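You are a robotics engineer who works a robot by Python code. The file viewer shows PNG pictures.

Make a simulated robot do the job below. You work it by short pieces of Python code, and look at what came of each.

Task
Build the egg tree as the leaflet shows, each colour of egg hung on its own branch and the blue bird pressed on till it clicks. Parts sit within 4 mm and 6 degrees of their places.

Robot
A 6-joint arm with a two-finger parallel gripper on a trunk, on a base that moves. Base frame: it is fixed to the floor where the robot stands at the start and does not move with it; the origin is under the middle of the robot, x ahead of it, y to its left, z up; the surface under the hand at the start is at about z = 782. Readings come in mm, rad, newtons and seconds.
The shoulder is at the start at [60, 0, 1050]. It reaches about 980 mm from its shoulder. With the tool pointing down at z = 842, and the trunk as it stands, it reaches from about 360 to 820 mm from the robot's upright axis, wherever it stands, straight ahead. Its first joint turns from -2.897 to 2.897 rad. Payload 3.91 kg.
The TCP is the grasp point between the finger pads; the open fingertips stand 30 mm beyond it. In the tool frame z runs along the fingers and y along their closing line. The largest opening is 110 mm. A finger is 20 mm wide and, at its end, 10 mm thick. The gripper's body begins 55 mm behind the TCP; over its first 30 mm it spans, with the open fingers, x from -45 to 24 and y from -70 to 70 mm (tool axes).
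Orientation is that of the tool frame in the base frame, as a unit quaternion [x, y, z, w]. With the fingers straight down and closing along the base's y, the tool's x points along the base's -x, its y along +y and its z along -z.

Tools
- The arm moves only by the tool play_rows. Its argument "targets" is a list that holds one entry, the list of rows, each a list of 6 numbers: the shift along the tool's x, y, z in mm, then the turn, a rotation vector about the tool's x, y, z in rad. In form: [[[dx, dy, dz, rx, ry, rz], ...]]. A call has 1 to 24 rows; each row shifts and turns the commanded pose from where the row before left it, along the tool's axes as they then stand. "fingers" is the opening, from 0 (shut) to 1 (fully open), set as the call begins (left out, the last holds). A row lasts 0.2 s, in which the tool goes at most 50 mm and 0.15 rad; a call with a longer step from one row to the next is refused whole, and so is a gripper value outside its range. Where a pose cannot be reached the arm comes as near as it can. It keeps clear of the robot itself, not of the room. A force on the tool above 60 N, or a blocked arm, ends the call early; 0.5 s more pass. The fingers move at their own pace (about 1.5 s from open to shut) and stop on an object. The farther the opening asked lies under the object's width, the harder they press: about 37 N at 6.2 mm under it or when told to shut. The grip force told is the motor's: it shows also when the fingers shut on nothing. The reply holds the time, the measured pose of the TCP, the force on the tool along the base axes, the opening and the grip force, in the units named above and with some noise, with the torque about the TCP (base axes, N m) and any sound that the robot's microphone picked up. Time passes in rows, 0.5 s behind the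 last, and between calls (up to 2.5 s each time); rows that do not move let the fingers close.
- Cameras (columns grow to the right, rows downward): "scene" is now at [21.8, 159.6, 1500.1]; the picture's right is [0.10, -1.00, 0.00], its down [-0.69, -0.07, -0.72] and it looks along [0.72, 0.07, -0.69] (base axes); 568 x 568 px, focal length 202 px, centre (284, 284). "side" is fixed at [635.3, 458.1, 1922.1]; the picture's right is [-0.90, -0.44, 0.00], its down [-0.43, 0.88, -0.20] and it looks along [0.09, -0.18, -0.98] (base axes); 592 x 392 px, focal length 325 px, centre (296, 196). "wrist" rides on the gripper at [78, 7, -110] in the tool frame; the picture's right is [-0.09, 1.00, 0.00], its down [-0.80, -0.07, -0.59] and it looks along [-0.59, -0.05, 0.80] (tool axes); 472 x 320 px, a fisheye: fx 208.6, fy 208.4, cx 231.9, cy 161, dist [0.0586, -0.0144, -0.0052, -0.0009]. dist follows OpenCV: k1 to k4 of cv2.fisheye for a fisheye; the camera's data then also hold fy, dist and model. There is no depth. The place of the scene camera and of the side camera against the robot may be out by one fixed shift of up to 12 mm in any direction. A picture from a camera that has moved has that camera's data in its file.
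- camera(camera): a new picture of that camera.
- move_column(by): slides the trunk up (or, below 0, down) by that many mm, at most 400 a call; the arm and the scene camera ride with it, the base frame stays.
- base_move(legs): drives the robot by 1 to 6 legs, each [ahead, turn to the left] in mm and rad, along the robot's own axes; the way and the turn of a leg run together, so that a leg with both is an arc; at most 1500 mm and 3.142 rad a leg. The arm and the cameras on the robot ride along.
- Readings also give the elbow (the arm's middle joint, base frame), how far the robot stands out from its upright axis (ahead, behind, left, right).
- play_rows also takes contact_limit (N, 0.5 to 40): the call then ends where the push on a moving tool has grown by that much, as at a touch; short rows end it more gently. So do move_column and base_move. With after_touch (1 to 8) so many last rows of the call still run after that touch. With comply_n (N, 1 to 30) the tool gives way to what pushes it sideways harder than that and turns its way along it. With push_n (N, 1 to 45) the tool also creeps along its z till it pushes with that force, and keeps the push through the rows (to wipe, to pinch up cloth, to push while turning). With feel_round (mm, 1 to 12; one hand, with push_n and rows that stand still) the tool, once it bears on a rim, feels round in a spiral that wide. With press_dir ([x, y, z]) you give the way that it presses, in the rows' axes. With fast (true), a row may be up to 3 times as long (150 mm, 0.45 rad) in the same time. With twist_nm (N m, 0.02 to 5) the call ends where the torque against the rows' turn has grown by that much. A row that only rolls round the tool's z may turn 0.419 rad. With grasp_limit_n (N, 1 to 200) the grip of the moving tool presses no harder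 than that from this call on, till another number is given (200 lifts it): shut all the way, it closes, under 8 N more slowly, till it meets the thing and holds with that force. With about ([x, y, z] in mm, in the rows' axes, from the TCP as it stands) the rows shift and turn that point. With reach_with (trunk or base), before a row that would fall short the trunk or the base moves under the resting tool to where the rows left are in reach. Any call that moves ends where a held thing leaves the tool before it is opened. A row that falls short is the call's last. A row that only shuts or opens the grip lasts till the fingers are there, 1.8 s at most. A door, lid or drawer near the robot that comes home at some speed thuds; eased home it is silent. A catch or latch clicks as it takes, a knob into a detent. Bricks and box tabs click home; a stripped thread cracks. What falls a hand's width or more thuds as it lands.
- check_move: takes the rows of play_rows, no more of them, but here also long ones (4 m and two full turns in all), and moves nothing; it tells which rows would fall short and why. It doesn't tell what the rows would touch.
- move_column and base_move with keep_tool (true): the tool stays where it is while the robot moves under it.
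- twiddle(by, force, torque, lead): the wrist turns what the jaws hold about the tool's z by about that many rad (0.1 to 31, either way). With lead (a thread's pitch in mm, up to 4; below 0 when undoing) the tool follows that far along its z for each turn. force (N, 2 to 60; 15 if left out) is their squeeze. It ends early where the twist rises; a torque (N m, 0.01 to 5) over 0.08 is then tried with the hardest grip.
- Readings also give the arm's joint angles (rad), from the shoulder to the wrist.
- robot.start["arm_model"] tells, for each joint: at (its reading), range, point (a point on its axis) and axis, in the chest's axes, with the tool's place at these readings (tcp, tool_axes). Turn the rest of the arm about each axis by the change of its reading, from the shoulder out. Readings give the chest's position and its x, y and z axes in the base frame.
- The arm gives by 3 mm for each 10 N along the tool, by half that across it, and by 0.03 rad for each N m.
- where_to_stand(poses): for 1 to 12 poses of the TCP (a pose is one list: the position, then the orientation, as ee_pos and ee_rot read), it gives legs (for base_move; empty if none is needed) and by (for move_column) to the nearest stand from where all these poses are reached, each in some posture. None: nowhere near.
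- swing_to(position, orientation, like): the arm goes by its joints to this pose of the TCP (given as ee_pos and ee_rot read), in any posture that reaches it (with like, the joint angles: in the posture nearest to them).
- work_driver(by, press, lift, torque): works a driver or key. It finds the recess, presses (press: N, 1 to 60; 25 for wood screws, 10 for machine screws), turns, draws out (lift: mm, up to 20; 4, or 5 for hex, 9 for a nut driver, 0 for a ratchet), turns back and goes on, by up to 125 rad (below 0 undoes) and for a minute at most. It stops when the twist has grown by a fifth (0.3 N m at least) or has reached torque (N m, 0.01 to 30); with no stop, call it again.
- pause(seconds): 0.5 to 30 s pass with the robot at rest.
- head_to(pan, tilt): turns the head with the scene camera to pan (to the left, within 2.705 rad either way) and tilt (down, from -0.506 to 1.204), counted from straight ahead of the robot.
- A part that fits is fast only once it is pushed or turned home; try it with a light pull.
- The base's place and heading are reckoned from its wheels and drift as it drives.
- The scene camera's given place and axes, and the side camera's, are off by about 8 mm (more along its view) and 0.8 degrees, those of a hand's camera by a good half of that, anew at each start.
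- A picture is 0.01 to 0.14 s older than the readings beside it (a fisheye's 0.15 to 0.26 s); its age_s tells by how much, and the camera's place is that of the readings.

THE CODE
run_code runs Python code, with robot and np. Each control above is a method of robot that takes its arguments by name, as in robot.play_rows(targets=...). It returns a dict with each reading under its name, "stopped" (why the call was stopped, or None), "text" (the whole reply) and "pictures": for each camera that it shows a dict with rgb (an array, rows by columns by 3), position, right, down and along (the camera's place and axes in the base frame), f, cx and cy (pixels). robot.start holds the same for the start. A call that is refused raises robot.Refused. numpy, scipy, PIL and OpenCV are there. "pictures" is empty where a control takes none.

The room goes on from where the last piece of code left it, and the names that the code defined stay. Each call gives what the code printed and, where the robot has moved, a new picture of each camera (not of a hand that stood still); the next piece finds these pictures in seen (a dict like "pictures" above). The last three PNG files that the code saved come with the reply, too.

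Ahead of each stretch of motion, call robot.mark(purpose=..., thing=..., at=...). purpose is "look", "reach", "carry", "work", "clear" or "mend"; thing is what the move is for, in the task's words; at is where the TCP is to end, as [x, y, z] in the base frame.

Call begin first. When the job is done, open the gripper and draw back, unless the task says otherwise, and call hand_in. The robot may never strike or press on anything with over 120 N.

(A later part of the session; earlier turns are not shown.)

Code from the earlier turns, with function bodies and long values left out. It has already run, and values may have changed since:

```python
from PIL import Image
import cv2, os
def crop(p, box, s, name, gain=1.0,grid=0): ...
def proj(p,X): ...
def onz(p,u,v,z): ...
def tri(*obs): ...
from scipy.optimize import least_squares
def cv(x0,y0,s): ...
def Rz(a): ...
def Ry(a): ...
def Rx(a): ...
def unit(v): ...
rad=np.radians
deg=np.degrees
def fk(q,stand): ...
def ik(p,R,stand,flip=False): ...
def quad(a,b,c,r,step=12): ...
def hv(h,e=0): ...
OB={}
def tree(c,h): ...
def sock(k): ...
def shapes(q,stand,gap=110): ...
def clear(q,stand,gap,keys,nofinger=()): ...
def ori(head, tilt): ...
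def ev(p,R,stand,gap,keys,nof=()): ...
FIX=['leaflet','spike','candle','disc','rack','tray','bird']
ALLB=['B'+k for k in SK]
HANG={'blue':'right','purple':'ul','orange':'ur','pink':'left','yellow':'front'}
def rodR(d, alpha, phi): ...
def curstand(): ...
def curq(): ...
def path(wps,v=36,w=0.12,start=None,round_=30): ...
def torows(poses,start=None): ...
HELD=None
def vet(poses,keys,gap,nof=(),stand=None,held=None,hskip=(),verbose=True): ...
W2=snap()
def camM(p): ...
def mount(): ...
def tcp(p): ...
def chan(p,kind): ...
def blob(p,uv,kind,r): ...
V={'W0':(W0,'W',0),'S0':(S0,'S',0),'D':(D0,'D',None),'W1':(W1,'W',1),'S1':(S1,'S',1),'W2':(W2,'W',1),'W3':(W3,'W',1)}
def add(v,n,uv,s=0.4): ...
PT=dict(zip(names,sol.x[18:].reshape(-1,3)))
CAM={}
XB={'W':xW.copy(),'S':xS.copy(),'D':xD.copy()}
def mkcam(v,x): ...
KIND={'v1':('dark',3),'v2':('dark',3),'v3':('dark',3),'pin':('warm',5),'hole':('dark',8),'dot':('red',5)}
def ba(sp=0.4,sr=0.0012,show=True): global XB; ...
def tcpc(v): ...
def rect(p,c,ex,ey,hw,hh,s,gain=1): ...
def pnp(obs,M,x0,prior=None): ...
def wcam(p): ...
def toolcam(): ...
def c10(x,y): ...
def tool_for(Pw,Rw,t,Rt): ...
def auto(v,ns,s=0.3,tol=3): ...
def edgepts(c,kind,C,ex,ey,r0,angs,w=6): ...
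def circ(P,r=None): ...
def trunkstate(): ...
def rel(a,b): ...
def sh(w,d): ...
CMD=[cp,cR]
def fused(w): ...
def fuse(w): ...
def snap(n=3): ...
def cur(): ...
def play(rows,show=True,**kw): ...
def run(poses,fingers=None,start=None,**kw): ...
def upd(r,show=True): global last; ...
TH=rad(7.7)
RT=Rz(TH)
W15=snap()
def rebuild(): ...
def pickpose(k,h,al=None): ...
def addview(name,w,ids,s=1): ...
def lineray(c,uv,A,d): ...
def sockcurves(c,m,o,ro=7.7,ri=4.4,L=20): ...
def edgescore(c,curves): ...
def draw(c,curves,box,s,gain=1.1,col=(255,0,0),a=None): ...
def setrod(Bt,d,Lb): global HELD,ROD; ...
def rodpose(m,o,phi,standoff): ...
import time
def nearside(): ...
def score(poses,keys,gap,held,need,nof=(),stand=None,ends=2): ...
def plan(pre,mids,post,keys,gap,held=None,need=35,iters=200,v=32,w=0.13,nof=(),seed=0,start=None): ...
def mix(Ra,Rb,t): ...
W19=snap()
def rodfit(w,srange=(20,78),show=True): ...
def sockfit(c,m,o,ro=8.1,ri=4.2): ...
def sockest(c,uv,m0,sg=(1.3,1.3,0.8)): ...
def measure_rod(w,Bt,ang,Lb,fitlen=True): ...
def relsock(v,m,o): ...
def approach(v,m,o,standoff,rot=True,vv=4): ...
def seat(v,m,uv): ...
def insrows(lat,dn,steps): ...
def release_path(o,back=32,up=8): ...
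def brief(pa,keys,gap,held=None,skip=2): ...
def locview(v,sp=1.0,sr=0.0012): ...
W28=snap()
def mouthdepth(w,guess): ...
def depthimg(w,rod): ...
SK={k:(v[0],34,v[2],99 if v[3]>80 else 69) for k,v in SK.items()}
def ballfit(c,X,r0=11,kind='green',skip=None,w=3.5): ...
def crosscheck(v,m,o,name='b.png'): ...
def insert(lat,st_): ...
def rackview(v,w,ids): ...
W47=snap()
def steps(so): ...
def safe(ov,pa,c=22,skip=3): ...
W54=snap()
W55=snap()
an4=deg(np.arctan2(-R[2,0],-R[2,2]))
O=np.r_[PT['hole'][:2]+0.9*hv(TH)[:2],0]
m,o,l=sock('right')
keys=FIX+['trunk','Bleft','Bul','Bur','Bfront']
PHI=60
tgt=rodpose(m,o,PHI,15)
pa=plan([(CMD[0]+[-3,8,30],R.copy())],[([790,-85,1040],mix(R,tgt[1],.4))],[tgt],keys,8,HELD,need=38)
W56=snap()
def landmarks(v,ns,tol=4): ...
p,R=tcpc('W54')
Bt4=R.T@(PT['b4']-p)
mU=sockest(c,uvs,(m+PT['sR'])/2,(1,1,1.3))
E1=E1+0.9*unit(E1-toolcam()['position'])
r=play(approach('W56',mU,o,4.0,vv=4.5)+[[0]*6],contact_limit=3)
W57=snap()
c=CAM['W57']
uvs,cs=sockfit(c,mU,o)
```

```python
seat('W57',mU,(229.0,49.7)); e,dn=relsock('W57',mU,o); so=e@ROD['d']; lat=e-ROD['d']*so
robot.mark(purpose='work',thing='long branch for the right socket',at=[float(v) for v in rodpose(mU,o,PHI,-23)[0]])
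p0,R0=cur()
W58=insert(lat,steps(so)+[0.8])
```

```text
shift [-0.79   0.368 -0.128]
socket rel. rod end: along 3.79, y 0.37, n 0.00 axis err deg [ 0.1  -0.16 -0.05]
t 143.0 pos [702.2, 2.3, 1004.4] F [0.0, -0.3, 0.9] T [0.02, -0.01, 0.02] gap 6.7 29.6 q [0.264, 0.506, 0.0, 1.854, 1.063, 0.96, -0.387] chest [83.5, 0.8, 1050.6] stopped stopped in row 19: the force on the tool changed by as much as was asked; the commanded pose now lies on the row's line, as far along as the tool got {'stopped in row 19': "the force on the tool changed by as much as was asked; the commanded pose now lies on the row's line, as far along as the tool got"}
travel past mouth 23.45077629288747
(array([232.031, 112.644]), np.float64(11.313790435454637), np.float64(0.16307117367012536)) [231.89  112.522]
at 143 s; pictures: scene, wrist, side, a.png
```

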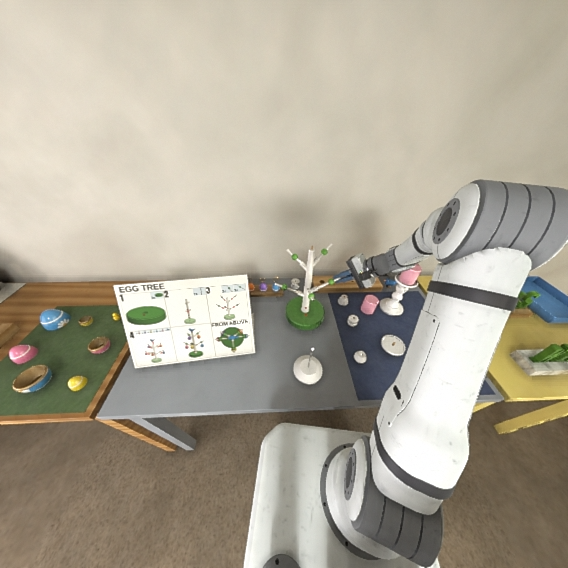

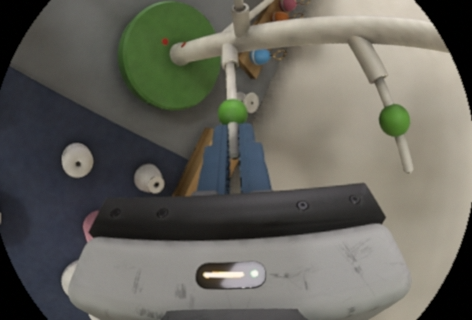

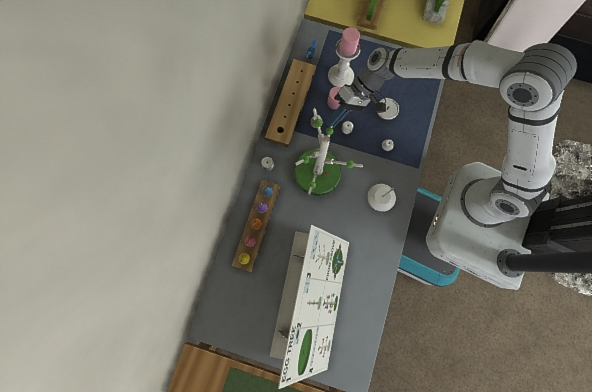

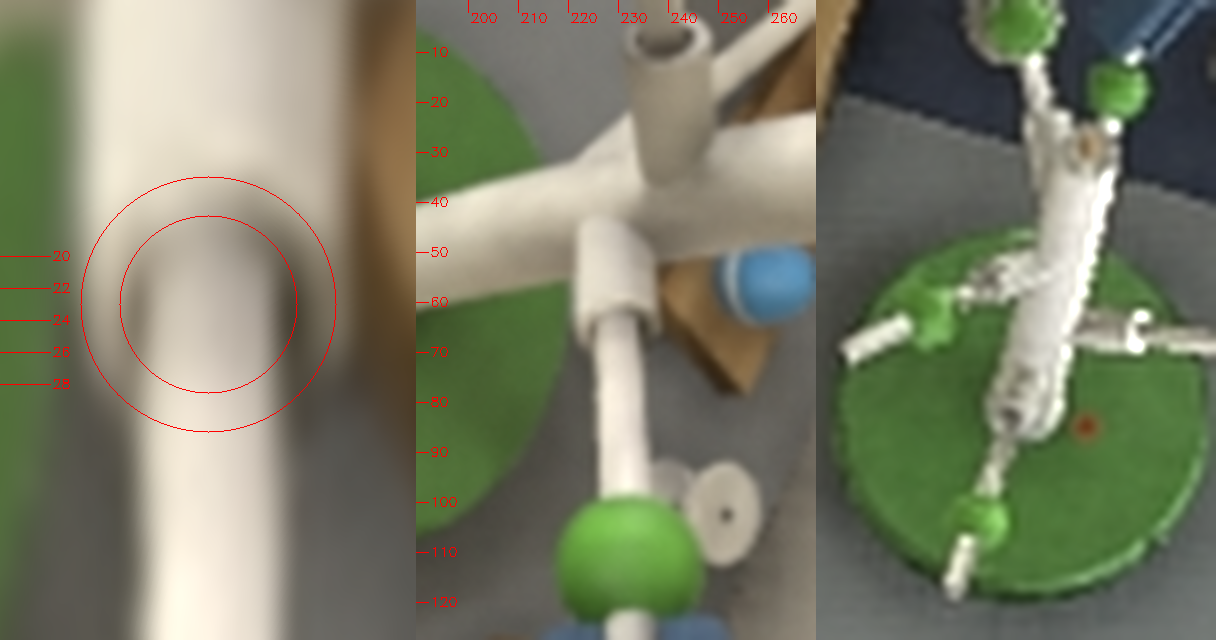

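```python
a=release_path(o,40)
robot.mark(purpose='clear',thing='long branch in the right socket',at=[float(v) for v in a[0]])
r=run([(CMD[0].copy(),CMD[1].copy())]+path([a],v=28,start=CMD),fingers=0.45,start=CMD)
W59=snap(); V['W59']=(W59,'W',1); landmarks('W59',['dot','v2','v3']); locview('W59',1,.004)
EN={'blue':'eb','purple':'ep','orange':'eo','pink':'ek','yellow':'ey'}
def eggcurves(c,X,yaw,rb=17.5,hb=22,rr=12.5,hr=42):
    X=np.array(X,float); t=np.linspace(0,2*np.pi,40)[:,None]; w=hv(yaw+np.pi/2)
    ring=X+[0,0,hr]+rr*(np.cos(t)*w+np.sin(t)*np.array([0,0,1.]))
    A=np.diag([rb,rb,hb]); d=unit(np.linalg.solve(A,X-c['position'])); e1=unit(np.cross(d,[0.01,0,1])); e2=np.cross(d,e1)
    return [proj(c,ring),proj(c,X+(np.cos(t)*e1+np.sin(t)*e2)@A)]
def eggtile(c,X,curves,half=48,size=330,gain=1.25):
    g=proj(c,np.array(X)+[0,0,18]); h=int(half*c['f']/np.linalg.norm(np.array(X)-c['position']))+1
    x0=int(np.clip(g[0]-h,0,c['f64'].shape[1]-2*h)); y0=int(np.clip(g[1]-h,0,c['f64'].shape[0]-2*h))
    a=draw(c,curves,(x0,y0,x0+2*h,y0+2*h),size/(2*h),gain); return cv2.resize(a,(size,size))
X=PT['eb']
rows_=[np.hstack([eggtile(CAM[v],X,eggcurves(CAM[v],X,TH) if ov_ else []) for v in('W19','W30','W56','W59')]) for ov_ in(1,0)]
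Image.fromarray(np.vstack(rows_)).save('a.png'); print({k:PT[n] for k,n in EN.items()})
```

```text
t 144.9 pos [694.7, -32.8, 1042.6] F [-0.7, 0.4, -0.3] T [0.04, 0.02, 0.02] gap 49.6 0.2 q [0.332, 0.459, 0.0, 1.808, 0.983, 1.052, -0.325] chest [83.2, 0.4, 1049.5] stopped None {}
W59 dot [169.9  34.7] [-0.78 -0.48] 
W59 v2 [ 91.8 137.5] [-1.3   0.29] 
W59 v3 [160.2 160.5] [-1.59  0.64] 
W59 corr [ 0.241 -0.592  1.094] [ 0.473  4.057 -1.531] cost 3.8
{'blue': array([820.47 , 266.252, 813.915]), 'purple': array([811.531, 326.952, 813.912]), 'orange': array([802.636, 387.667, 813.883]), 'pink': array([793.964, 449.027, 813.886]), 'yellow': array([784.889, 510.144, 813.955])}
at 145 s; pictures: scene, wrist, side, a.png
```

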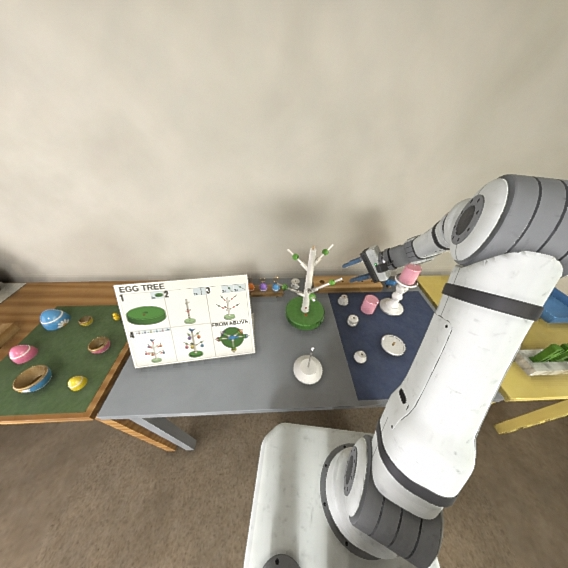

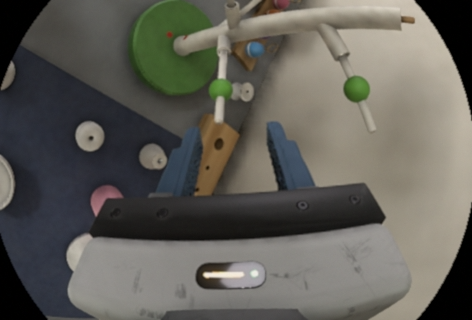

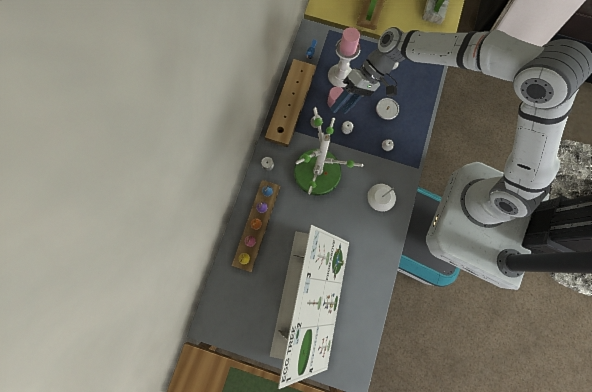

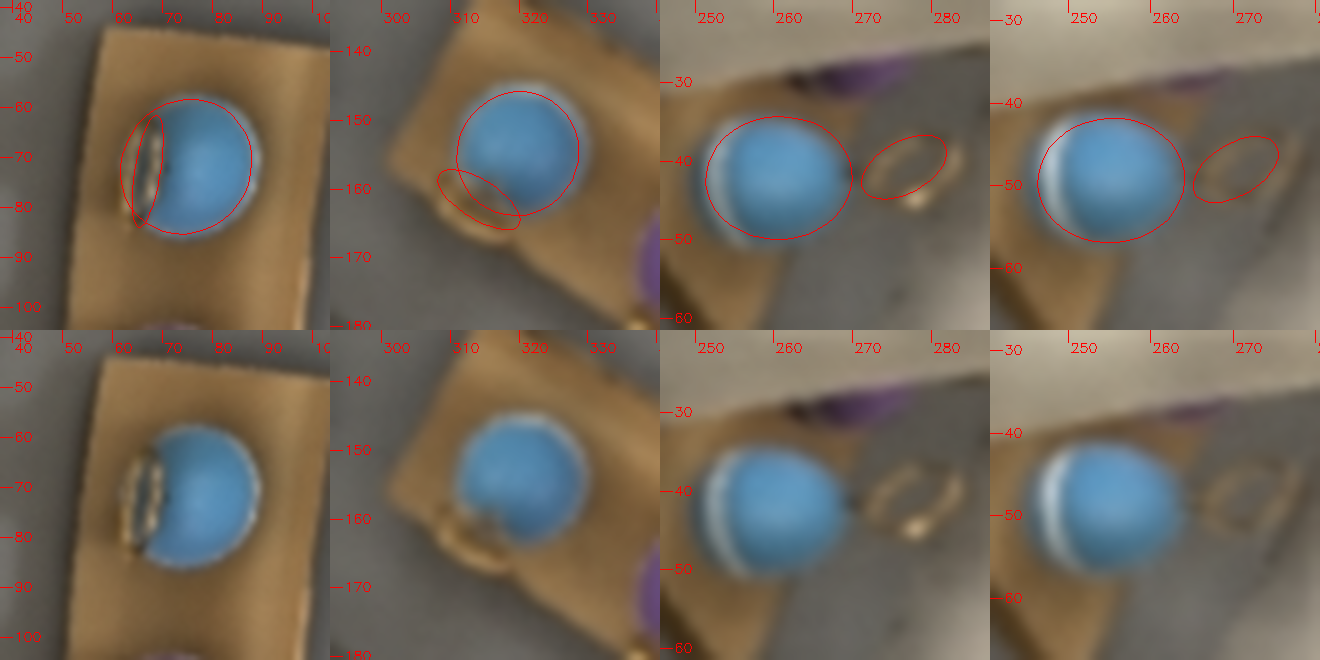

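```python
crop(W19,(45,35,115,95),8,'t1.png',1.3,grid=10); A1=crop(W19,(45,35,115,95),8,None,1.3,grid=10); A2=crop(W28,(285,110,355,170),8,None,1.3,grid=10)
A3=crop(W56,(225,15,295,75),8,None,1.3,grid=10); A4=crop(W2,(285,85,355,145),8,None,1.3,grid=10)
Image.fromarray(np.vstack([np.hstack([A1,A2]),np.hstack([A3,A4])])).save('a.png')
Image.fromarray(np.hstack([crop(W15,(385,0,472,100),8,None,1.3,grid=10),crop(W47,(145,0,215,100),8,None,1.3,grid=10)])).save('b.png')
```

```text
at 145 s; pictures: t1.png, a.png, b.png
```

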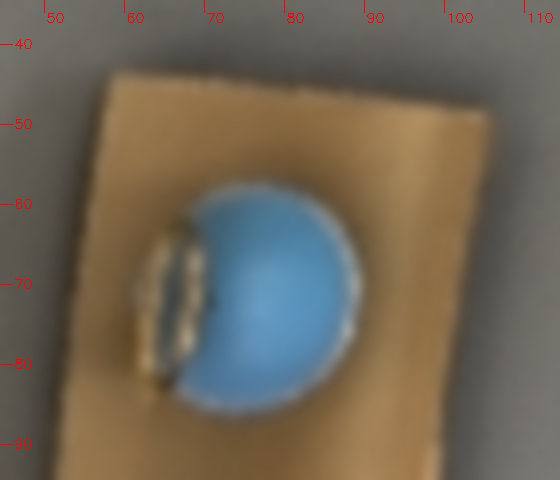

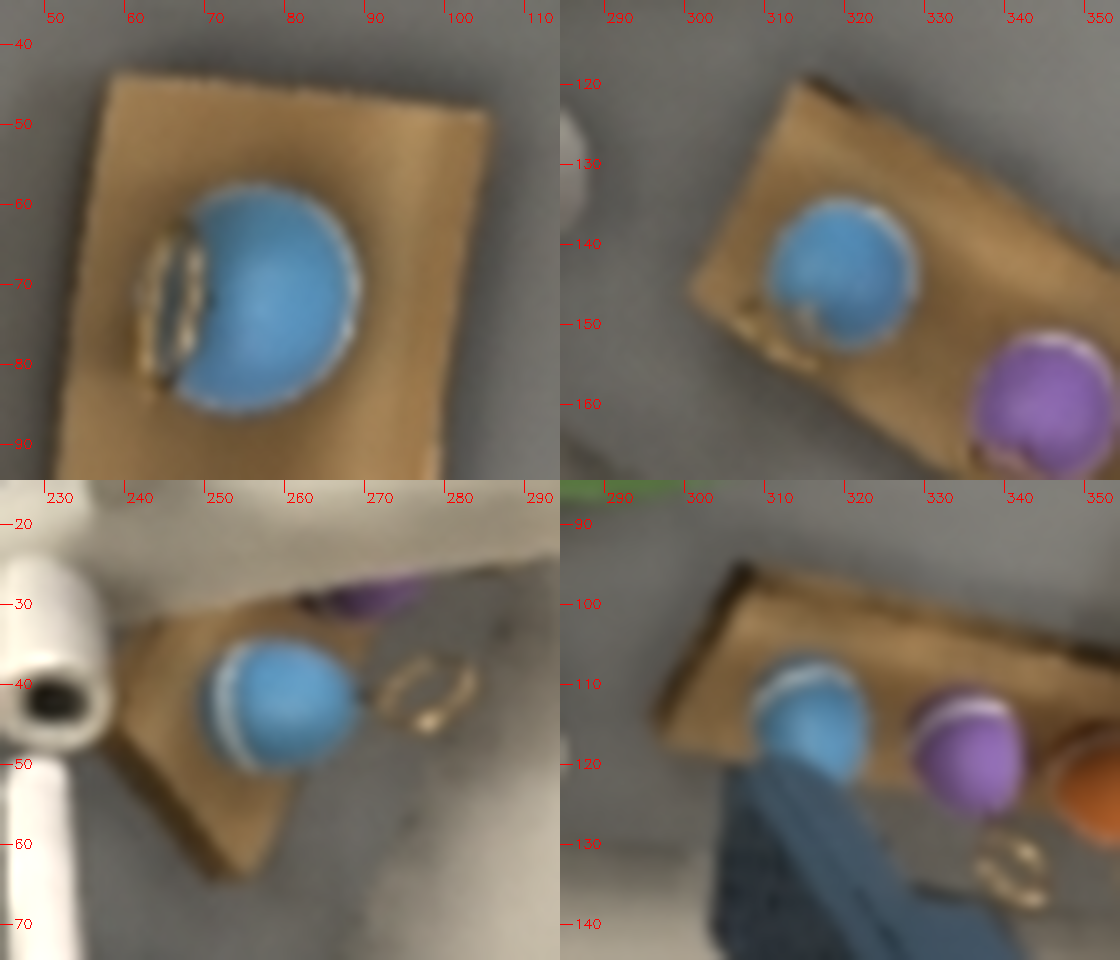

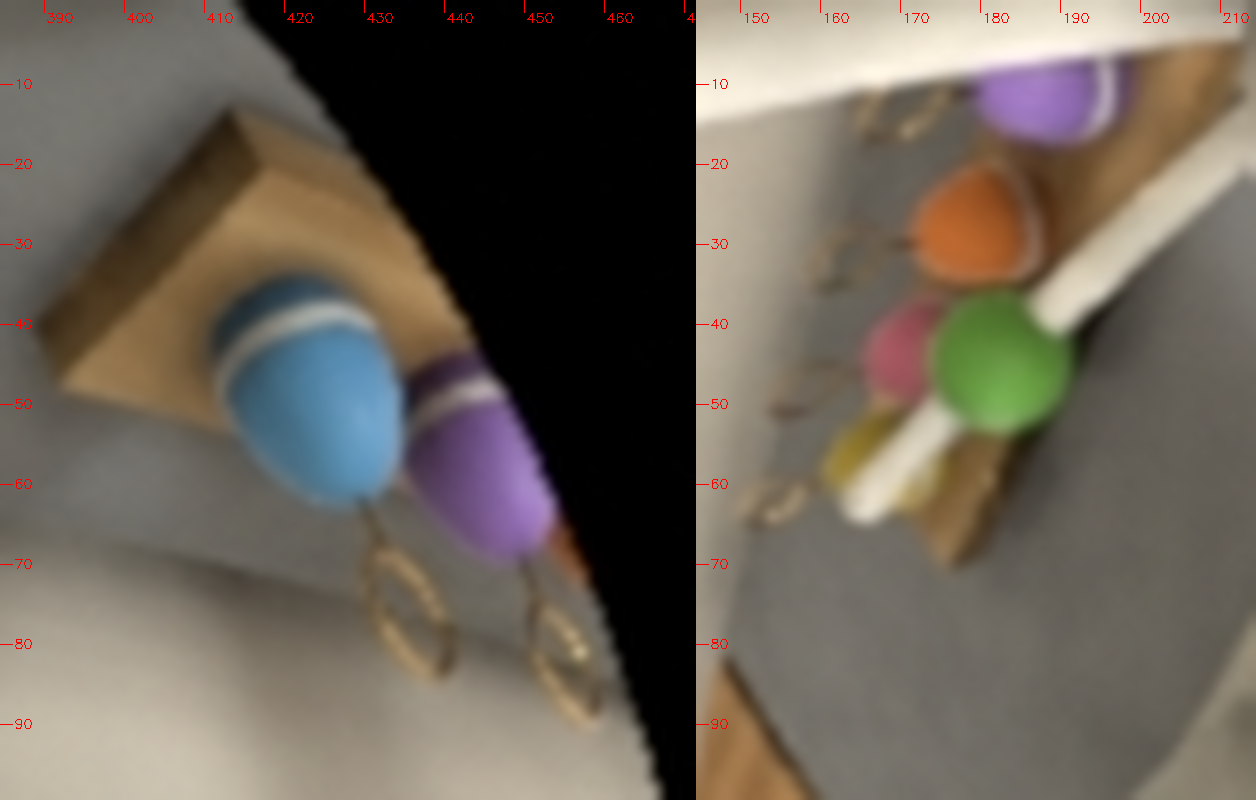

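```python
k19=cv(45,35,8); k28=lambda x,y:cv(285,110,8)(x-560,y); k56=lambda x,y:cv(225,15,8)(x,y-480); k2=lambda x,y:cv(285,85,8)(x-560,y-480); k15=cv(385,0,8)
for n,ob in {'trB':{'W19':k19(110,72),'W28':k28(688,293),'W56':k56(252,882),'W2':k2(664,748),'W15':k15(58,386)},
 'trF':{'W15':k15(264,167),'W2':k2(752,587),'W19':k19(490,112)},
 'rb':{'W15':k15(409,611),'W56':k56(427,694),'W19':k19(169,312)},'rp':{'W15':k15(564,665),'W2':k2(1011,872)},'tb':{'W15':k15(362,500),'W56':k56(358,698)}}.items():
    for v,uv in ob.items(): add(v,n,uv,0.5)
ba(0.7,0.003,show=['trB','trF','rb','rp','tb','matNL','eb'])
def eggcurves(c,Rc,yaw,Rm=np.eye(3)):
    Rc=np.array(Rc,float); t=np.linspace(0,2*np.pi,40)[:,None]; w=Rm@hv(yaw+np.pi/2); n=Rm@hv(yaw); up=Rm[:,2]
    return [proj(c,Rc+RR*(np.cos(t)*w+np.sin(t)*up)),proj(c,Rc-HE*up+18.5*(np.cos(t)*w+np.sin(t)*n)),proj(c,[Rc-RR*up,Rc-23*up])]
RR=13; HE=50
Image.fromarray(np.hstack([draw(CAM['W15'],eggcurves(CAM['W15'],PT['rb'],TH)+eggcurves(CAM['W15'],PT['rp'],TH),(400,20,472,100),10,1.3),draw(CAM['W56'],eggcurves(CAM['W56'],PT['rb'],TH),(240,10,290,60),16,1.3)])).save('a.png')
```

```text
cost 136.8 n 581 W [-1.635 -0.876 -0.344] [ 0.42   3.67  -4.128] sd [0.202 0.406 0.311] [1.143 0.987 1.   ] {'st0': array([ 1.812,  1.679, -0.003])}
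matNL [362.7 -59.9 779.1] sd [0.9 1.  1.3] {'W0': 0.3, 'S0': 0.4, 'D': 0.4, 'W11': 0.3}
eb [820.5 266.4 813.6] sd [1.2 1.1 1.3] {'W0': 0.4, 'S0': 0.2, 'D': 0.3, 'W19': 0.8}
trB [860.8 236.6 795. ] sd [0.8 0.7 1.1] {'W19': 0.3, 'W28': 0.5, 'W56': 0.3, 'W2': 0.7, 'W15': 0.3}
trF [792.  226.1 794. ] sd [0.7 0.8 1.1] {'W15': 0.4, 'W2': 0.4, 'W19': 0.1}
rb [821.4 267.4 857.9] sd [0.7 0.8 1. ] {'W15': 0.1, 'W56': 0.4, 'W19': 0.1}
rp [812.2 326.7 859.9] sd [1.8 3.9 2. ] {'W15': 0.4, 'W2': 0.5}
tb [822.4 269.1 834. ] sd [2.2 4.5 2.7] {'W15': 0.2, 'W56': 0.3}
at 145 s; pictures: a.png
```

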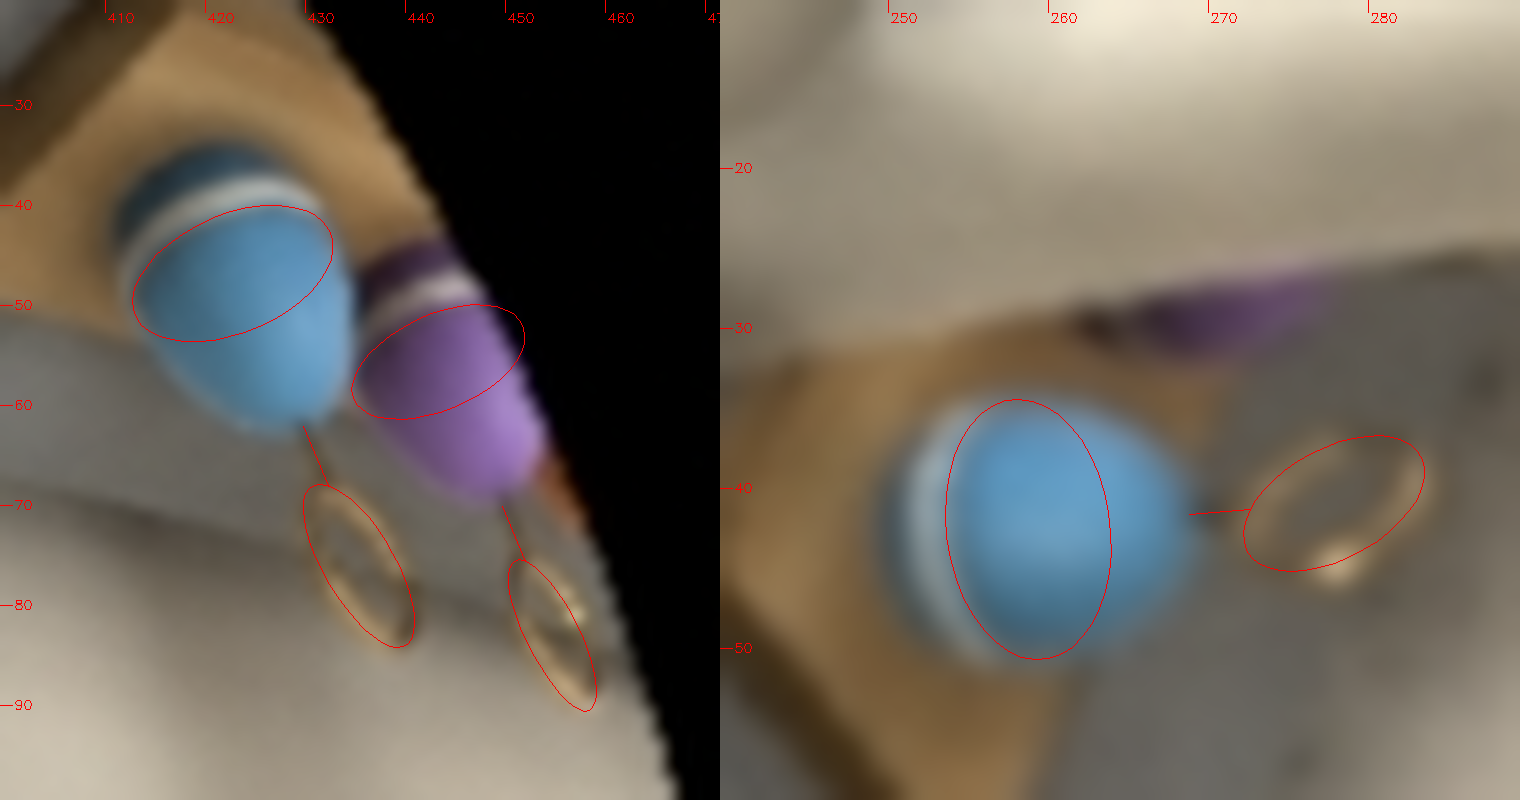

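```python
V['W55']=(W55,'W',1); rackview('W55',W55,[])
tiles=[]; BOX={}
for v in('W34','W25','W53','W43','W42','W46'):
    if v not in CAM: CAM[v]=mkcam(v,XB)
    c=CAM[v]; X=np.array([927,-300,808.]); g=proj(c,X); h=int(48*c['f']/np.linalg.norm(X-c['position']))
    x0=int(np.clip(g[0]-h,0,472-2*h)); y0=int(np.clip(g[1]-h,0,320-2*h)); BOX[v]=(x0,y0,x0+2*h,y0+2*h)
    tiles.append(cv2.resize(crop(c,BOX[v],450/(2*h),None,1.5,grid=10),(450,450)))
Image.fromarray(np.vstack([np.hstack(tiles[:3]),np.hstack(tiles[3:])])).save('a.png'); print(BOX)
```

```text
W55 h1 [362.4  23.4] [1.1  1.98] 
W55 h3 [274.8  34.7] [0.22 2.18] 
W55 tbase [402.   21.9] [1.12 2.07] 
W55 corr [ 0.13  -2.056  0.371] [ 2.535 -1.013 -2.261] cost 3.9
{'W34': (105, 73, 193, 161), 'W25': (32, 84, 104, 156), 'W53': (79, 62, 153, 136), 'W43': (0, 47, 66, 113), 'W42': (14, 33, 74, 93), 'W46': (412, 151, 444, 183)}
at 145 s; pictures: a.png
```

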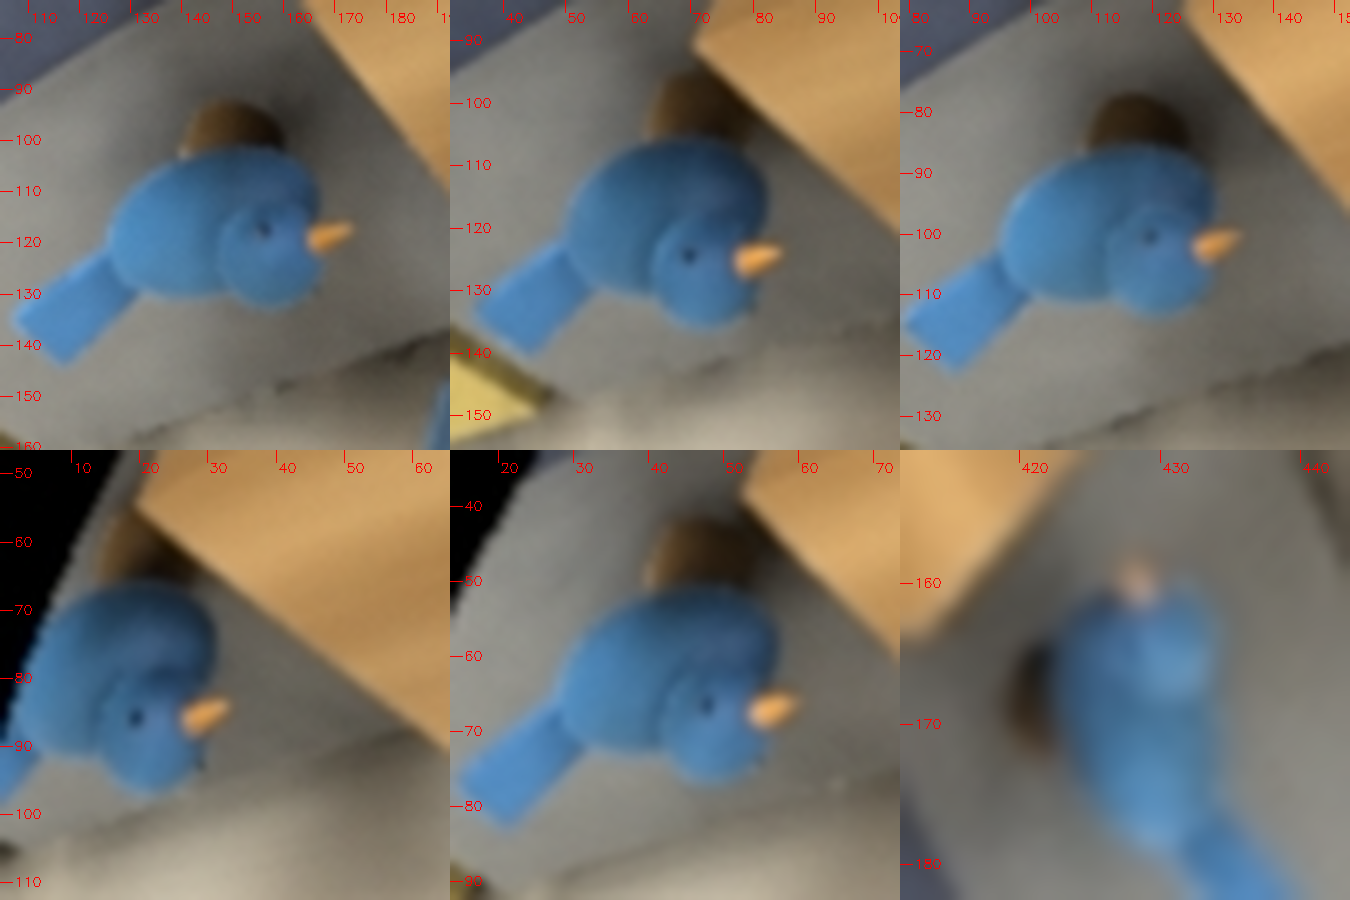

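```python
def tp(v,x,y):
    i=list(BOX).index(v); b=BOX[v]; return cv(b[0],b[1],450/(b[2]-b[0]))(x-450*(i%3),y-450*(i//3))
BP={'beak':{'W34':(352,229),'W25':(781,254),'W53':(1241,236),'W43':(229,706),'W42':(797,703)},
'eye':{'W34':(265,231),'W25':(690,256),'W53':(1151,236),'W43':(136,718),'W42':(708,705)},
'head':{'W34':(270,258),'W25':(704,272),'W53':(1159,262),'W43':(152,734),'W42':(717,728)},
'tl1':{'W34':(11,317),'W25':(472,312),'W53':(902,325),'W42':(458,779)},'tl2':{'W34':(65,368),'W25':(528,358),'W53':(954,376),'W42':(508,829)}}
BPT={}
for n,ob in BP.items(): BPT[n],e=tri(*[(CAM[v],*tp(v,*xy)) for v,xy in ob.items()]); print(n,BPT[n],e)
def ellsil(c,C,A):
    t=np.linspace(0,2*np.pi,120)[:,None]; v=np.linalg.solve(A,C-c['position']); D=np.linalg.norm(v); d=v/D; e1=unit(np.cross(d,[.1,.2,1])); e2=np.cross(d,e1)
    return proj(c,C+(-d/D+np.sqrt(1-1/D**2)*(np.cos(t)*e1+np.sin(t)*e2))@A.T)
def circle3(c,C,Rm,r): t=np.linspace(0,2*np.pi,120)[:,None]; return proj(c,C+r*(np.cos(t)*Rm[:,0]+np.sin(t)*Rm[:,1]))
SIL={'W34':[(107,240),(125,195),(165,165),(240,147),(290,153),(318,190),(140,293),(195,298)],'W25':[(566,225),(585,178),(625,145),(690,135),(745,152),(768,195),(600,285),(640,297)],
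'W53':[(999,245),(1015,197),(1060,163),(1140,144),(1195,158),(1216,195),(1035,294),(1085,302)],'W43':[(40,615),(90,588),(150,580),(200,600),(217,650),(70,755)],'W42':[(559,690),(580,638),(630,600),(705,585),(760,602),(780,650),(620,752)]}
FT={'W34':[(205,108),(230,99),(258,107)],'W53':[(1105,101),(1132,92),(1162,101)],'W25':[(668,82),(692,70)],'W42':[(670,522),(700,515),(735,522)]}
def dist2(P,Q):
    out=[]
    for q in Q:
        A,B_=P[:-1],P[1:]; t=np.clip(((q-A)*(B_-A)).sum(1)/((B_-A)**2).sum(1),0,1); out.append(np.linalg.norm(A+t[:,None]*(B_-A)-q,axis=1).min()*np.sign(cv2.pointPolygonTest(P.astype(np.float32),tuple(map(float,q)),False)+.1))
    return np.array(out)
tail=(BPT['tl1']+BPT['tl2'])/2; hb=np.arctan2(*(BPT['beak']-tail)[[1,0]]); print('bird heading',deg(hb))
def bres(x):
    A=Rz(hb)@Ry(x[6])@np.diag(x[3:6]); r=[dist2(ellsil(CAM[v],x[:3],A),[np.array(tp(v,*q)) for q in Q]) for v,Q in SIL.items()]
    F=np.r_[x[:2]+x[7]*hv(hb)[:2],x[9]]
    r+=[dist2(circle3(CAM[v],F,np.eye(3),x[8]),[np.array(tp(v,*q)) for q in Q]) for v,Q in FT.items()]
    r+=[[(x[9]-780)/2,(x[:3]-BPT['head'])@hv(hb+np.pi/2)/1,(x[8]-9.5)/3]]
    return np.concatenate(r)
sb_=least_squares(bres,[926,-300,806,22,13,13,0,0,9.5,780]); xb=sb_.x; print(xb,sb_.fun.std())
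FB=np.r_[xb[:2]+xb[7]*hv(hb)[:2],xb[9]]
def birdcurves(c,F,Rm):
    T=lambda X:F+Rm@Rz(-hb)@(X-FB)
    return [ellsil(c,T(xb[:3]),Rm@Ry(xb[6])@np.diag(xb[3:6])),ellsil(c,T(BPT['head']),np.eye(3)*10),circle3(c,F,Rm,xb[8]),circle3(c,F+Rm[:,2]*14,Rm,xb[8]),proj(c,[T(BPT['tl1']),T(BPT['tl2'])]),proj(c,[T(BPT['head']),T(BPT['beak'])])]
tiles=[cv2.resize(draw(CAM[v],birdcurves(CAM[v],FB,Rz(hb)),b,450/(b[2]-b[0]),1.5),(450,450)) for v,b in BOX.items()]
Image.fromarray(np.vstack([np.hstack(tiles[:3]),np.hstack(tiles[3:])])).save('a.png')
print('u of bird',(FB-O)@RT[:,0],'back edge u',[(onz(CAM['W53'],*tp('W53',*q),780)-O)@RT[:,0] for q in((1150,410),(1330,355))])
```

```text
beak [ 925.282 -268.902  818.847] [0.4, 0.3, 0.4, 0.3, 0.4]
eye [ 916.317 -281.89   822.959] [0.3, 0.2, 0.5, 0.1, 0.2]
head [ 924.968 -286.438  820.818] [0.4, 0.4, 0.6, 0.1, 0.4]
tl1 [ 919.854 -350.151  822.605] [0.5, 0.3, 1.1, 0.8]
tl2 [ 937.017 -348.961  824.225] [0.8, 0.1, 1.1, 0.3]
bird heading 92.23893790610026
[ 925.734 -305.633  804.556   25.923   14.811   15.057   -0.015    1.243
   10.949  778.658] 0.37456858766412326
u of bird 173.79502315209723 back edge u [np.float64(254.29038240640025), np.float64(254.8296220063293)]
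at 145 s; pictures: a.png
```

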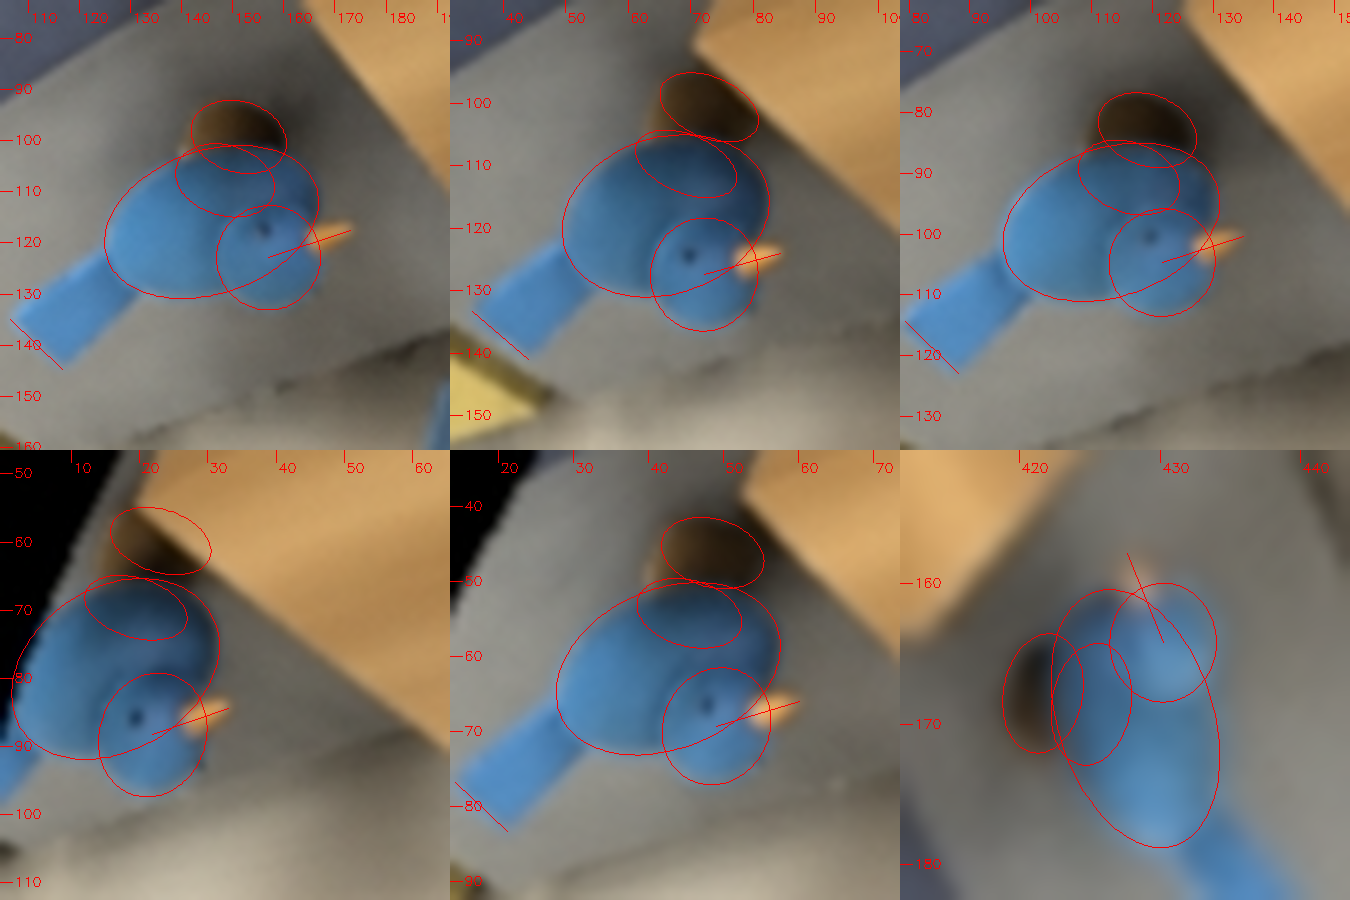

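```python
def shapes(q,stand,gap=110):
    k=fk(q,stand); p,R=k['p'],k['R']; T=lambda v:p+R@np.array(v,float)
    B={'rail':(T([-10.5,0,-70]),R,np.array([34.5,69,15])),'body':(T([0,0,-97]),R,np.array([28,66,13])),'cam':(T([85,7,-119]),R,np.array([20,17,20])),
       'brk':(T([55,5,-132]),R,np.array([35,14,10]))}
    for s,n in((1,'fl'),(-1,'fr')):
        B[n]=(T([0,s*(gap/2+5),19]),R,np.array([10,5,11])); B[n+'2']=(T([0,s*(gap/2+8),-23.5]),R,np.array([10,8,31.5]))
    C={'fl6':(T([0,0,-135]),k['W'],44),'w5':(k['W']+k['R4']@[0,-22,0],k['W']+k['R4']@[0,22,0],44),
       'fore':(k['W'],k['W']+k['R3']@[0,0,-370],46),'up':(k['S'],k['E'],62)}
    return B,C
RR=12.3; HE=52
e0=np.array([821.2,267.0,806]); EG={k:e0+i*np.array([-9.0,61.0,0]) for i,k in enumerate(EN)}
for k,v in EG.items(): OB['e'+k]=np.array([list(v)+[19],list(v+[0,0,14])+[15]]+[list(v+[0,0,HE]+RR*(np.cos(t)*RT[:,1]+np.sin(t)*RT[:,2]))+[2] for t in np.linspace(0,6.28,14)])
OB['tray']=quad([792,228,789.5],[748,535,789.5],[860,238,789.5],5,8)
def ballpos(b): m,o,l=sock(b); return m+o*(l-37.3)
for b in SK:
    B_=ballpos(b); h=hv(TH+rad(SK[b][0])); rc=B_+6.5*h-[0,0,2]; OB['H'+b]=np.array([list(rc)+[14],list(rc-[0,0,38])+[15],list(rc-[0,0,HE])+[19]])
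GE=np.array([2.5,0,24.])
def eggsearch(k,stand,others,hung,tilts=(10,15,20,25,30,35),heads=range(-75,76,15)):
    b=HANG[k]; out=[]; B_=ballpos(b); hd=hv(TH+rad(SK[b][0]))
    OB['_pick']=np.vstack([OB[x] for x in['leaflet','candle','trunk']+ALLB+['H'+HANG[j] for j in hung]]); OB['_hang']=np.vstack([OB[x] for x in['leaflet','spike','trunk']+[j for j in ALLB if j!='B'+b]+['H'+HANG[j] for j in hung]])
    for tilt in tilts:
        for h in heads:
            R=ori(h,tilt); a=ev(EG[k]-R@GE,R,stand,48,['_pick'],('table',))
            if a[0]<15: continue
            nb=ev(EG[k]-R@GE,R,stand,48,['e'+j for j in others],('table','wall'))[0] if others else 99
            for fl in (180,0):
                h2=(h+SK[b][0]+fl+180)%360-180; R=ori(h2,tilt); e=B_+8.5*hd+[0,0,1.5-HE]
                c=min([ev(e+s*sock(b)[1]-R@GE,R,stand,48,['_hang']) for s in(0,45)],key=lambda t:t[0])
                if c[0]<10: continue
                own=min([ev(e-R@GE,R,stand,g,['B'+b])[0] for g in(37,50)])
                out.append((min(a[0],c[0],own*4,nb*5),tilt,h,h2,a,c,own,nb))
    out.sort(key=lambda t:-t[0]); return out
order=['blue','purple','orange','pink','yellow']
for stand in [([150,0,1184],0),([190,8,1184],0.14)]:
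    print('stand',stand)
    for i,k in enumerate(order):
        print(k); [print('   ',t) for t in eggsearch(k,stand,order[i+1:],order[:i])[:4]]
```

```text
stand ([150, 0, 1184], 0)
blue
    (6.4, 20, -75, 15, (25.0, 'wall/rail', 0.85), (11.6, '_hang/rail', 0.14), 1.6, 5.6)
    (3.5, 20, -30, 60, (21.5, '_pick/fore', 0.44), (34.4, '_hang/fl', 0.45), 1.3, 0.7)
    (3.5, 25, -30, 60, (33.9, '_pick/fore', 0.43), (34.0, '_hang/fl', 0.49), 2.1, 0.7)
    (3.5, 30, -30, 60, (25.9, '_pick/w5', 0.45), (33.6, '_hang/fl', 0.56), 3.5, 0.7)
purple
    (5.6, 10, 30, -93.69999999999999, (22.4, '_pick/fore', 0.51), (15.1, '_hang/rail', 0.85), 1.4, 7.2)
    (4.8, 25, -15, -138.7, (18.6, '_pick/fore', 0.36), (27.6, '_hang/fl', 1.3), 1.2, 3.6)
    (4.8, 25, 15, -108.69999999999999, (29.1, '_pick/fore', 0.09), (27.6, '_hang/fr', 1.14), 1.2, 6.8)
    (4.0, 10, -15, -138.7, (46.3, '_pick/fore', 0.57), (22.3, '_hang/rail', 0.98), 1.0, 5.4)
orange
    (17.4, 10, -15, -70.5, (47.9, 'wall/rail', 0.67), (17.4, '_hang/cam', 0.73), 5.4, 5.4)
    (16.2, 10, 15, -40.5, (47.9, 'wall/rail', 0.59), (16.2, '_hang/cam', 0.62), 5.4, 5.9)
    (15.2, 10, 0, -55.5, (51.3, '_pick/fore', 0.62), (15.2, '_hang/cam', 0.67), 7.5, 6.8)
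    (14.0, 30, 30, 154.5, (20.3, '_pick/fore', 0.05), (22.7, '_hang/fr', 1.43), 3.5, 6.7)
pink
    (-19.6, 15, 60, -30, (26.0, 'wall/rail', 0.6), (12.7, '_hang/body', 0.4), -4.9, 20.5)
yellow
    (17.6, 35, 75, 75, (32.3, '_pick/fore', 0.54), (17.6, '_hang/fr2', 0.62), 8.2, 99)
    (16.6, 30, 75, 75, (32.1, 'wall/rail', 0.56), (16.6, '_hang/fr2', 0.54), 6.8, 99)
    (14.8, 25, 75, 75, (30.0, 'wall/rail', 0.61), (14.8, '_hang/rail', 0.46), 4.1, 99)
    (14.0, 25, 60, 60, (32.8, '_pick/fore', 0.45), (21.0, '_hang/fr', 0.39), 3.5, 99)
stand ([190, 8, 1184], 0.14)
blue
    (6.4, 20, -75, 15, (25.0, 'wall/rail', 0.74), (11.6, '_hang/rail', 0.17), 1.6, 5.6)
    (3.5, 20, -30, 60, (23.3, '_pick/fore', 0.37), (34.4, '_hang/fl', 0.41), 1.3, 0.7)
    (3.5, 25, -30, 60, (30.3, '_pick/w5', 0.38), (34.0, '_hang/fl', 0.47), 2.1, 0.7)
    (3.5, 30, -30, 60, (21.8, '_pick/w5', 0.42), (33.6, '_hang/fl', 0.55), 3.5, 0.7)
purple
    (5.6, 10, 30, -93.69999999999999, (28.1, '_pick/fore', 0.39), (15.1, '_hang/rail', 0.78), 1.4, 7.2)
    (4.8, 25, -15, -138.7, (24.0, '_pick/fore', 0.31), (27.6, '_hang/fl', 1.21), 1.2, 3.6)
    (4.0, 10, -15, -138.7, (47.1, 'wall/rail', 0.46), (22.3, '_hang/rail', 0.9), 1.0, 5.4)
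    (4.0, 10, 15, -108.69999999999999, (35.5, '_pick/fore', 0.39), (22.3, '_hang/rail', 0.83), 1.0, 5.9)
orange
    (17.4, 10, -15, -70.5, (47.9, 'wall/rail', 0.54), (17.4, '_hang/cam', 0.67), 5.4, 5.4)
    (16.2, 10, 15, -40.5, (47.9, 'wall/rail', 0.46), (16.2, '_hang/cam', 0.56), 5.4, 5.9)
    (15.2, 10, 0, -55.5, (63.3, '_pick/fore', 0.49), (15.2, '_hang/cam', 0.61), 7.5, 6.8)
    (14.0, 30, 30, 154.5, (24.4, '_pick/fore', 0.12), (22.7, '_hang/fr', 1.35), 3.5, 6.7)
pink
    (-19.6, 15, 60, -30, (26.0, 'wall/rail', 0.47), (12.7, '_hang/body', 0.34), -4.9, 20.5)
yellow
    (-14.4, 15, -75, -75, (25.9, 'wall/rail', 1.24), (10.4, '_hang/rail', 0.36), -3.6, 99)
    (-28.8, 10, -75, -75, (24.0, 'wall/rail', 1.13), (10.4, '_hang/rail', 0.31), -7.2, 99)
    (-28.8, 35, 75, -105, (34.2, 'wall/rail', 0.47), (10.4, '_hang/rail', 0.83), -7.2, 99)
    (-30.0, 30, 75, -105, (32.1, 'wall/rail', 0.46), (10.4, '_hang/rail', 0.75), -7.5, 99)
at 145 s; pictures: none, as the robot has not moved
```

```python
def eggposes(k,x,fl,B_=None,E=None,ryaw=0):
    b=HANG[k]; B_=ballpos(b) if B_ is None else B_; E=EG[k] if E is None else E
    Rp=ori(x[0],x[1])@Rx(rad(x[2])); bh=TH+rad(SK[b][0])
    Re=Rz(bh+rad(x[3]))@Ry(rad(x[4]))@Rx(rad(x[5]))@Rz(rad(fl))
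    Rh=Re@Rz(-TH-ryaw)@Rp; rc=B_+8.5*hv(bh)+[0,0,1.5]
    return (E-Rp@GE,Rp),(rc-HE*Re[:,2]-Rh@GE,Rh)
def eggopt(k,stand,others,hung,fl,x0,iters=160,seed=0):
    b=HANG[k]; rng=np.random.default_rng(seed)
    lf=OB['leaflet']; 
    OB['_pick']=np.vstack([lf[lf[:,2]>880]]+[OB[x] for x in['trunk']+ALLB+['H'+HANG[j] for j in hung]]); OB['_hang']=np.vstack([lf[lf[:,1]<460]]+[OB[x] for x in['spike','trunk']+[j for j in ALLB if j!='B'+b]+['H'+HANG[j] for j in hung]])
    if others: OB['_nb']=np.vstack([OB['e'+j] for j in others])
    def f(x):
        (pp,Rp),(ph,Rh)=eggposes(k,x,fl)
        a=ev(pp,Rp,stand,48,['_pick'],('table',)); nb=ev(pp,Rp,stand,46,['_nb'],('table','wall'))[0] if others else 99
        c=min([ev(ph+s*sock(b)[1],Rh,stand,48,['_hang']) for s in(0,45)],key=lambda t:t[0]); own=min(ev(ph,Rh,stand,g,['B'+b])[0] for g in(37,48))
        m=np.array([a[0],c[0],own*5,nb*5.5]); s=-6*np.log(np.exp(-np.clip(m,-100,60)/6).sum())
        s-=0.03*x[2]**2+0.006*x[3]**2+0.03*x[4]**2+0.04*x[5]**2+40*max(0,0.25-abs(a[2]))+40*max(0,0.25-abs(c[2]))+max(0,abs(x[1])-32)
        return s,(a,c,own,nb)
    x=np.array(x0,float); fx=f(x)
    for it in range(iters):
        y=x+rng.normal(size=6)*[10,5,4,6,4,4]*rng.choice([.3,1,2])*(rng.random(6)<.5); fy=f(y)
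        if fy[0]>fx[0]: x,fx=y,fy
    return round(fx[0],1),fl,x.round(1),fx[1]
order=['pink','purple','blue','orange','yellow']
SOL={}; t0=time.time()
for stand in [([150,0,1184],0)]:
    for i,k in enumerate(order):
        rs=sorted([eggopt(k,stand,order[i+1:],order[:i],fl,[h,t,0,0,0,0]) for fl,t in((180,22),(0,5)) for h in(-45,0,55)],key=lambda t:-t[0])
        SOL[k]=rs; print(k); [print('   ',t) for t in rs[:4]]
print(time.time()-t0)
```

```text
pink
    (np.float64(11.2), 180, array([-2.8,  9.1, -3. , -2.6, -7.2, -4. ]), ((47.2, '_pick/fore', 0.7), (18.6, '_hang/fl6', 0.37), 3.6, 5.5))
    (np.float64(7.9), 0, array([-27. ,   2.6,   0.9,   3.6,   4.3,  -3.9]), ((27.4, 'wall/rail', 1.01), (12.2, '_hang/rail', 0.45), 3.1, 7.9))
    (np.float64(7.9), 0, array([ -2.4,   0.4,   2. , -15.6,   0.5,  -3.6]), ((41.5, 'wall/w5', 1.07), (13.2, '_hang/fl6', 0.39), 3.1, 6.7))
    (np.float64(5.7), 180, array([-43.7,  17.4,  -2.9,  -2.1,  -2. ,  -1. ]), ((30.0, '_pick/fore', 0.81), (12.0, '_hang/body', 0.9), 1.9, 5.1))
purple
    (np.float64(15.7), 180, array([ -2.4,  21.5,  -1.1,   3.2, -15.3,  -0.8]), ((38.4, '_pick/fore', 0.26), (32.9, '_hang/rail', 0.88), 5.0, 7.5))
    (np.float64(15.7), 180, array([ -0.2,  21.7,  -0.7,  -0.4, -17.3,   1.3]), ((38.8, '_pick/fore', 0.25), (32.0, '_hang/rail', 0.88), 5.7, 7.6))
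    (np.float64(10.7), 0, array([ -6.5,   4.5,  -1.7, -21.2,   1. ,  -4. ]), ((32.7, '_pick/fore', 0.66), (16.0, '_hang/cam', 0.66), 4.8, 6.4))
    (np.float64(10.6), 180, array([26.2, 10.6,  1.6, -5.5, -8.9, -1.1]), ((28.5, '_pick/fore', 0.49), (17.0, '_hang/rail', 0.74), 3.9, 6.0))
blue
    (np.float64(22.8), 180, array([-53.9,  30.9,   3.3,   3.4,  -4. ,   0.4]), ((32.0, '_pick/fore', 0.8), (27.6, '_hang/fl', 0.36), 6.5, 21.9))
    (np.float64(9.4), 180, array([-11.8,  22. ,   2.3,  -7.2,  -9.2,  -0.3]), ((14.9, '_pick/fore', 0.32), (44.6, '_hang/fl6', 0.39), 3.8, 38.0))
    (np.float64(1.9), 0, array([31.4, -9. ,  0.7, -1.3, -1.6,  2.6]), ((6.3, 'wall/rail', 1.01), (10.5, '_hang/fl6', 0.58), 2.2, 6.3))
    (np.float64(0.0), 0, array([ 52.4,  -5.7,  -0.1, -12.8,   2.8,   1.6]), ((6.0, 'wall/rail', 0.89), (13.0, '_hang/fl6', 0.56), 1.4, 6.0))
orange
    (np.float64(19.4), 0, array([-5.6,  7.8,  0.3, -1.4,  4.2,  0. ]), ((54.8, 'wall/rail', 0.69), (21.8, '_hang/cam', 0.76), 5.6, 45.1))
    (np.float64(19.3), 0, array([-1.1,  6. , -0.9,  1.7,  2.4,  1.1]), ((57.5, 'wall/rail', 0.71), (21.7, '_hang/cam', 0.7), 5.4, 48.3))
    (np.float64(16.8), 0, array([ 11.9,   1.5,   0.1, -16. ,  -2.3,  -2. ]), ((39.0, 'wall/rail', 0.85), (21.9, '_hang/cam', 0.8), 4.9, 39.0))
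    (np.float64(14.6), 180, array([ -2.7,  14.6,   3.3,   0.3, -12.9,   0. ]), ((39.8, '_pick/fore', 0.58), (24.2, '_hang/rail', 0.75), 4.9, 40.8))
yellow
    (np.float64(22.0), 180, array([ 9.7,  7.7, -4.5,  2.8, -9.4,  1.1]), ((36.8, '_pick/fore', 0.87), (37.0, '_hang/fl6', 0.41), 5.5, 99))
    (np.float64(21.3), 180, array([56.1, 30.8, -7. , -3.2, -4.1, -0.7]), ((30.6, '_pick/fore', 0.47), (26.8, '_hang/fr', 0.55), 7.1, 99))
    (np.float64(20.5), 180, array([  5.2,  10. ,  -3.4,   1.3, -14. ,  -2.3]), ((35.4, '_pick/fore', 0.8), (36.7, '_hang/fl6', 0.44), 6.1, 99))
    (np.float64(16.8), 0, array([-35.8,   6.8,  -3.8,  -1.9,   5.7,  -2.9]), ((27.0, '_pick/fore', 0.99), (24.5, '_hang/cam', 0.4), 4.9, 99))
20.299848794937134
at 145 s; pictures: none, as the robot has not moved
```

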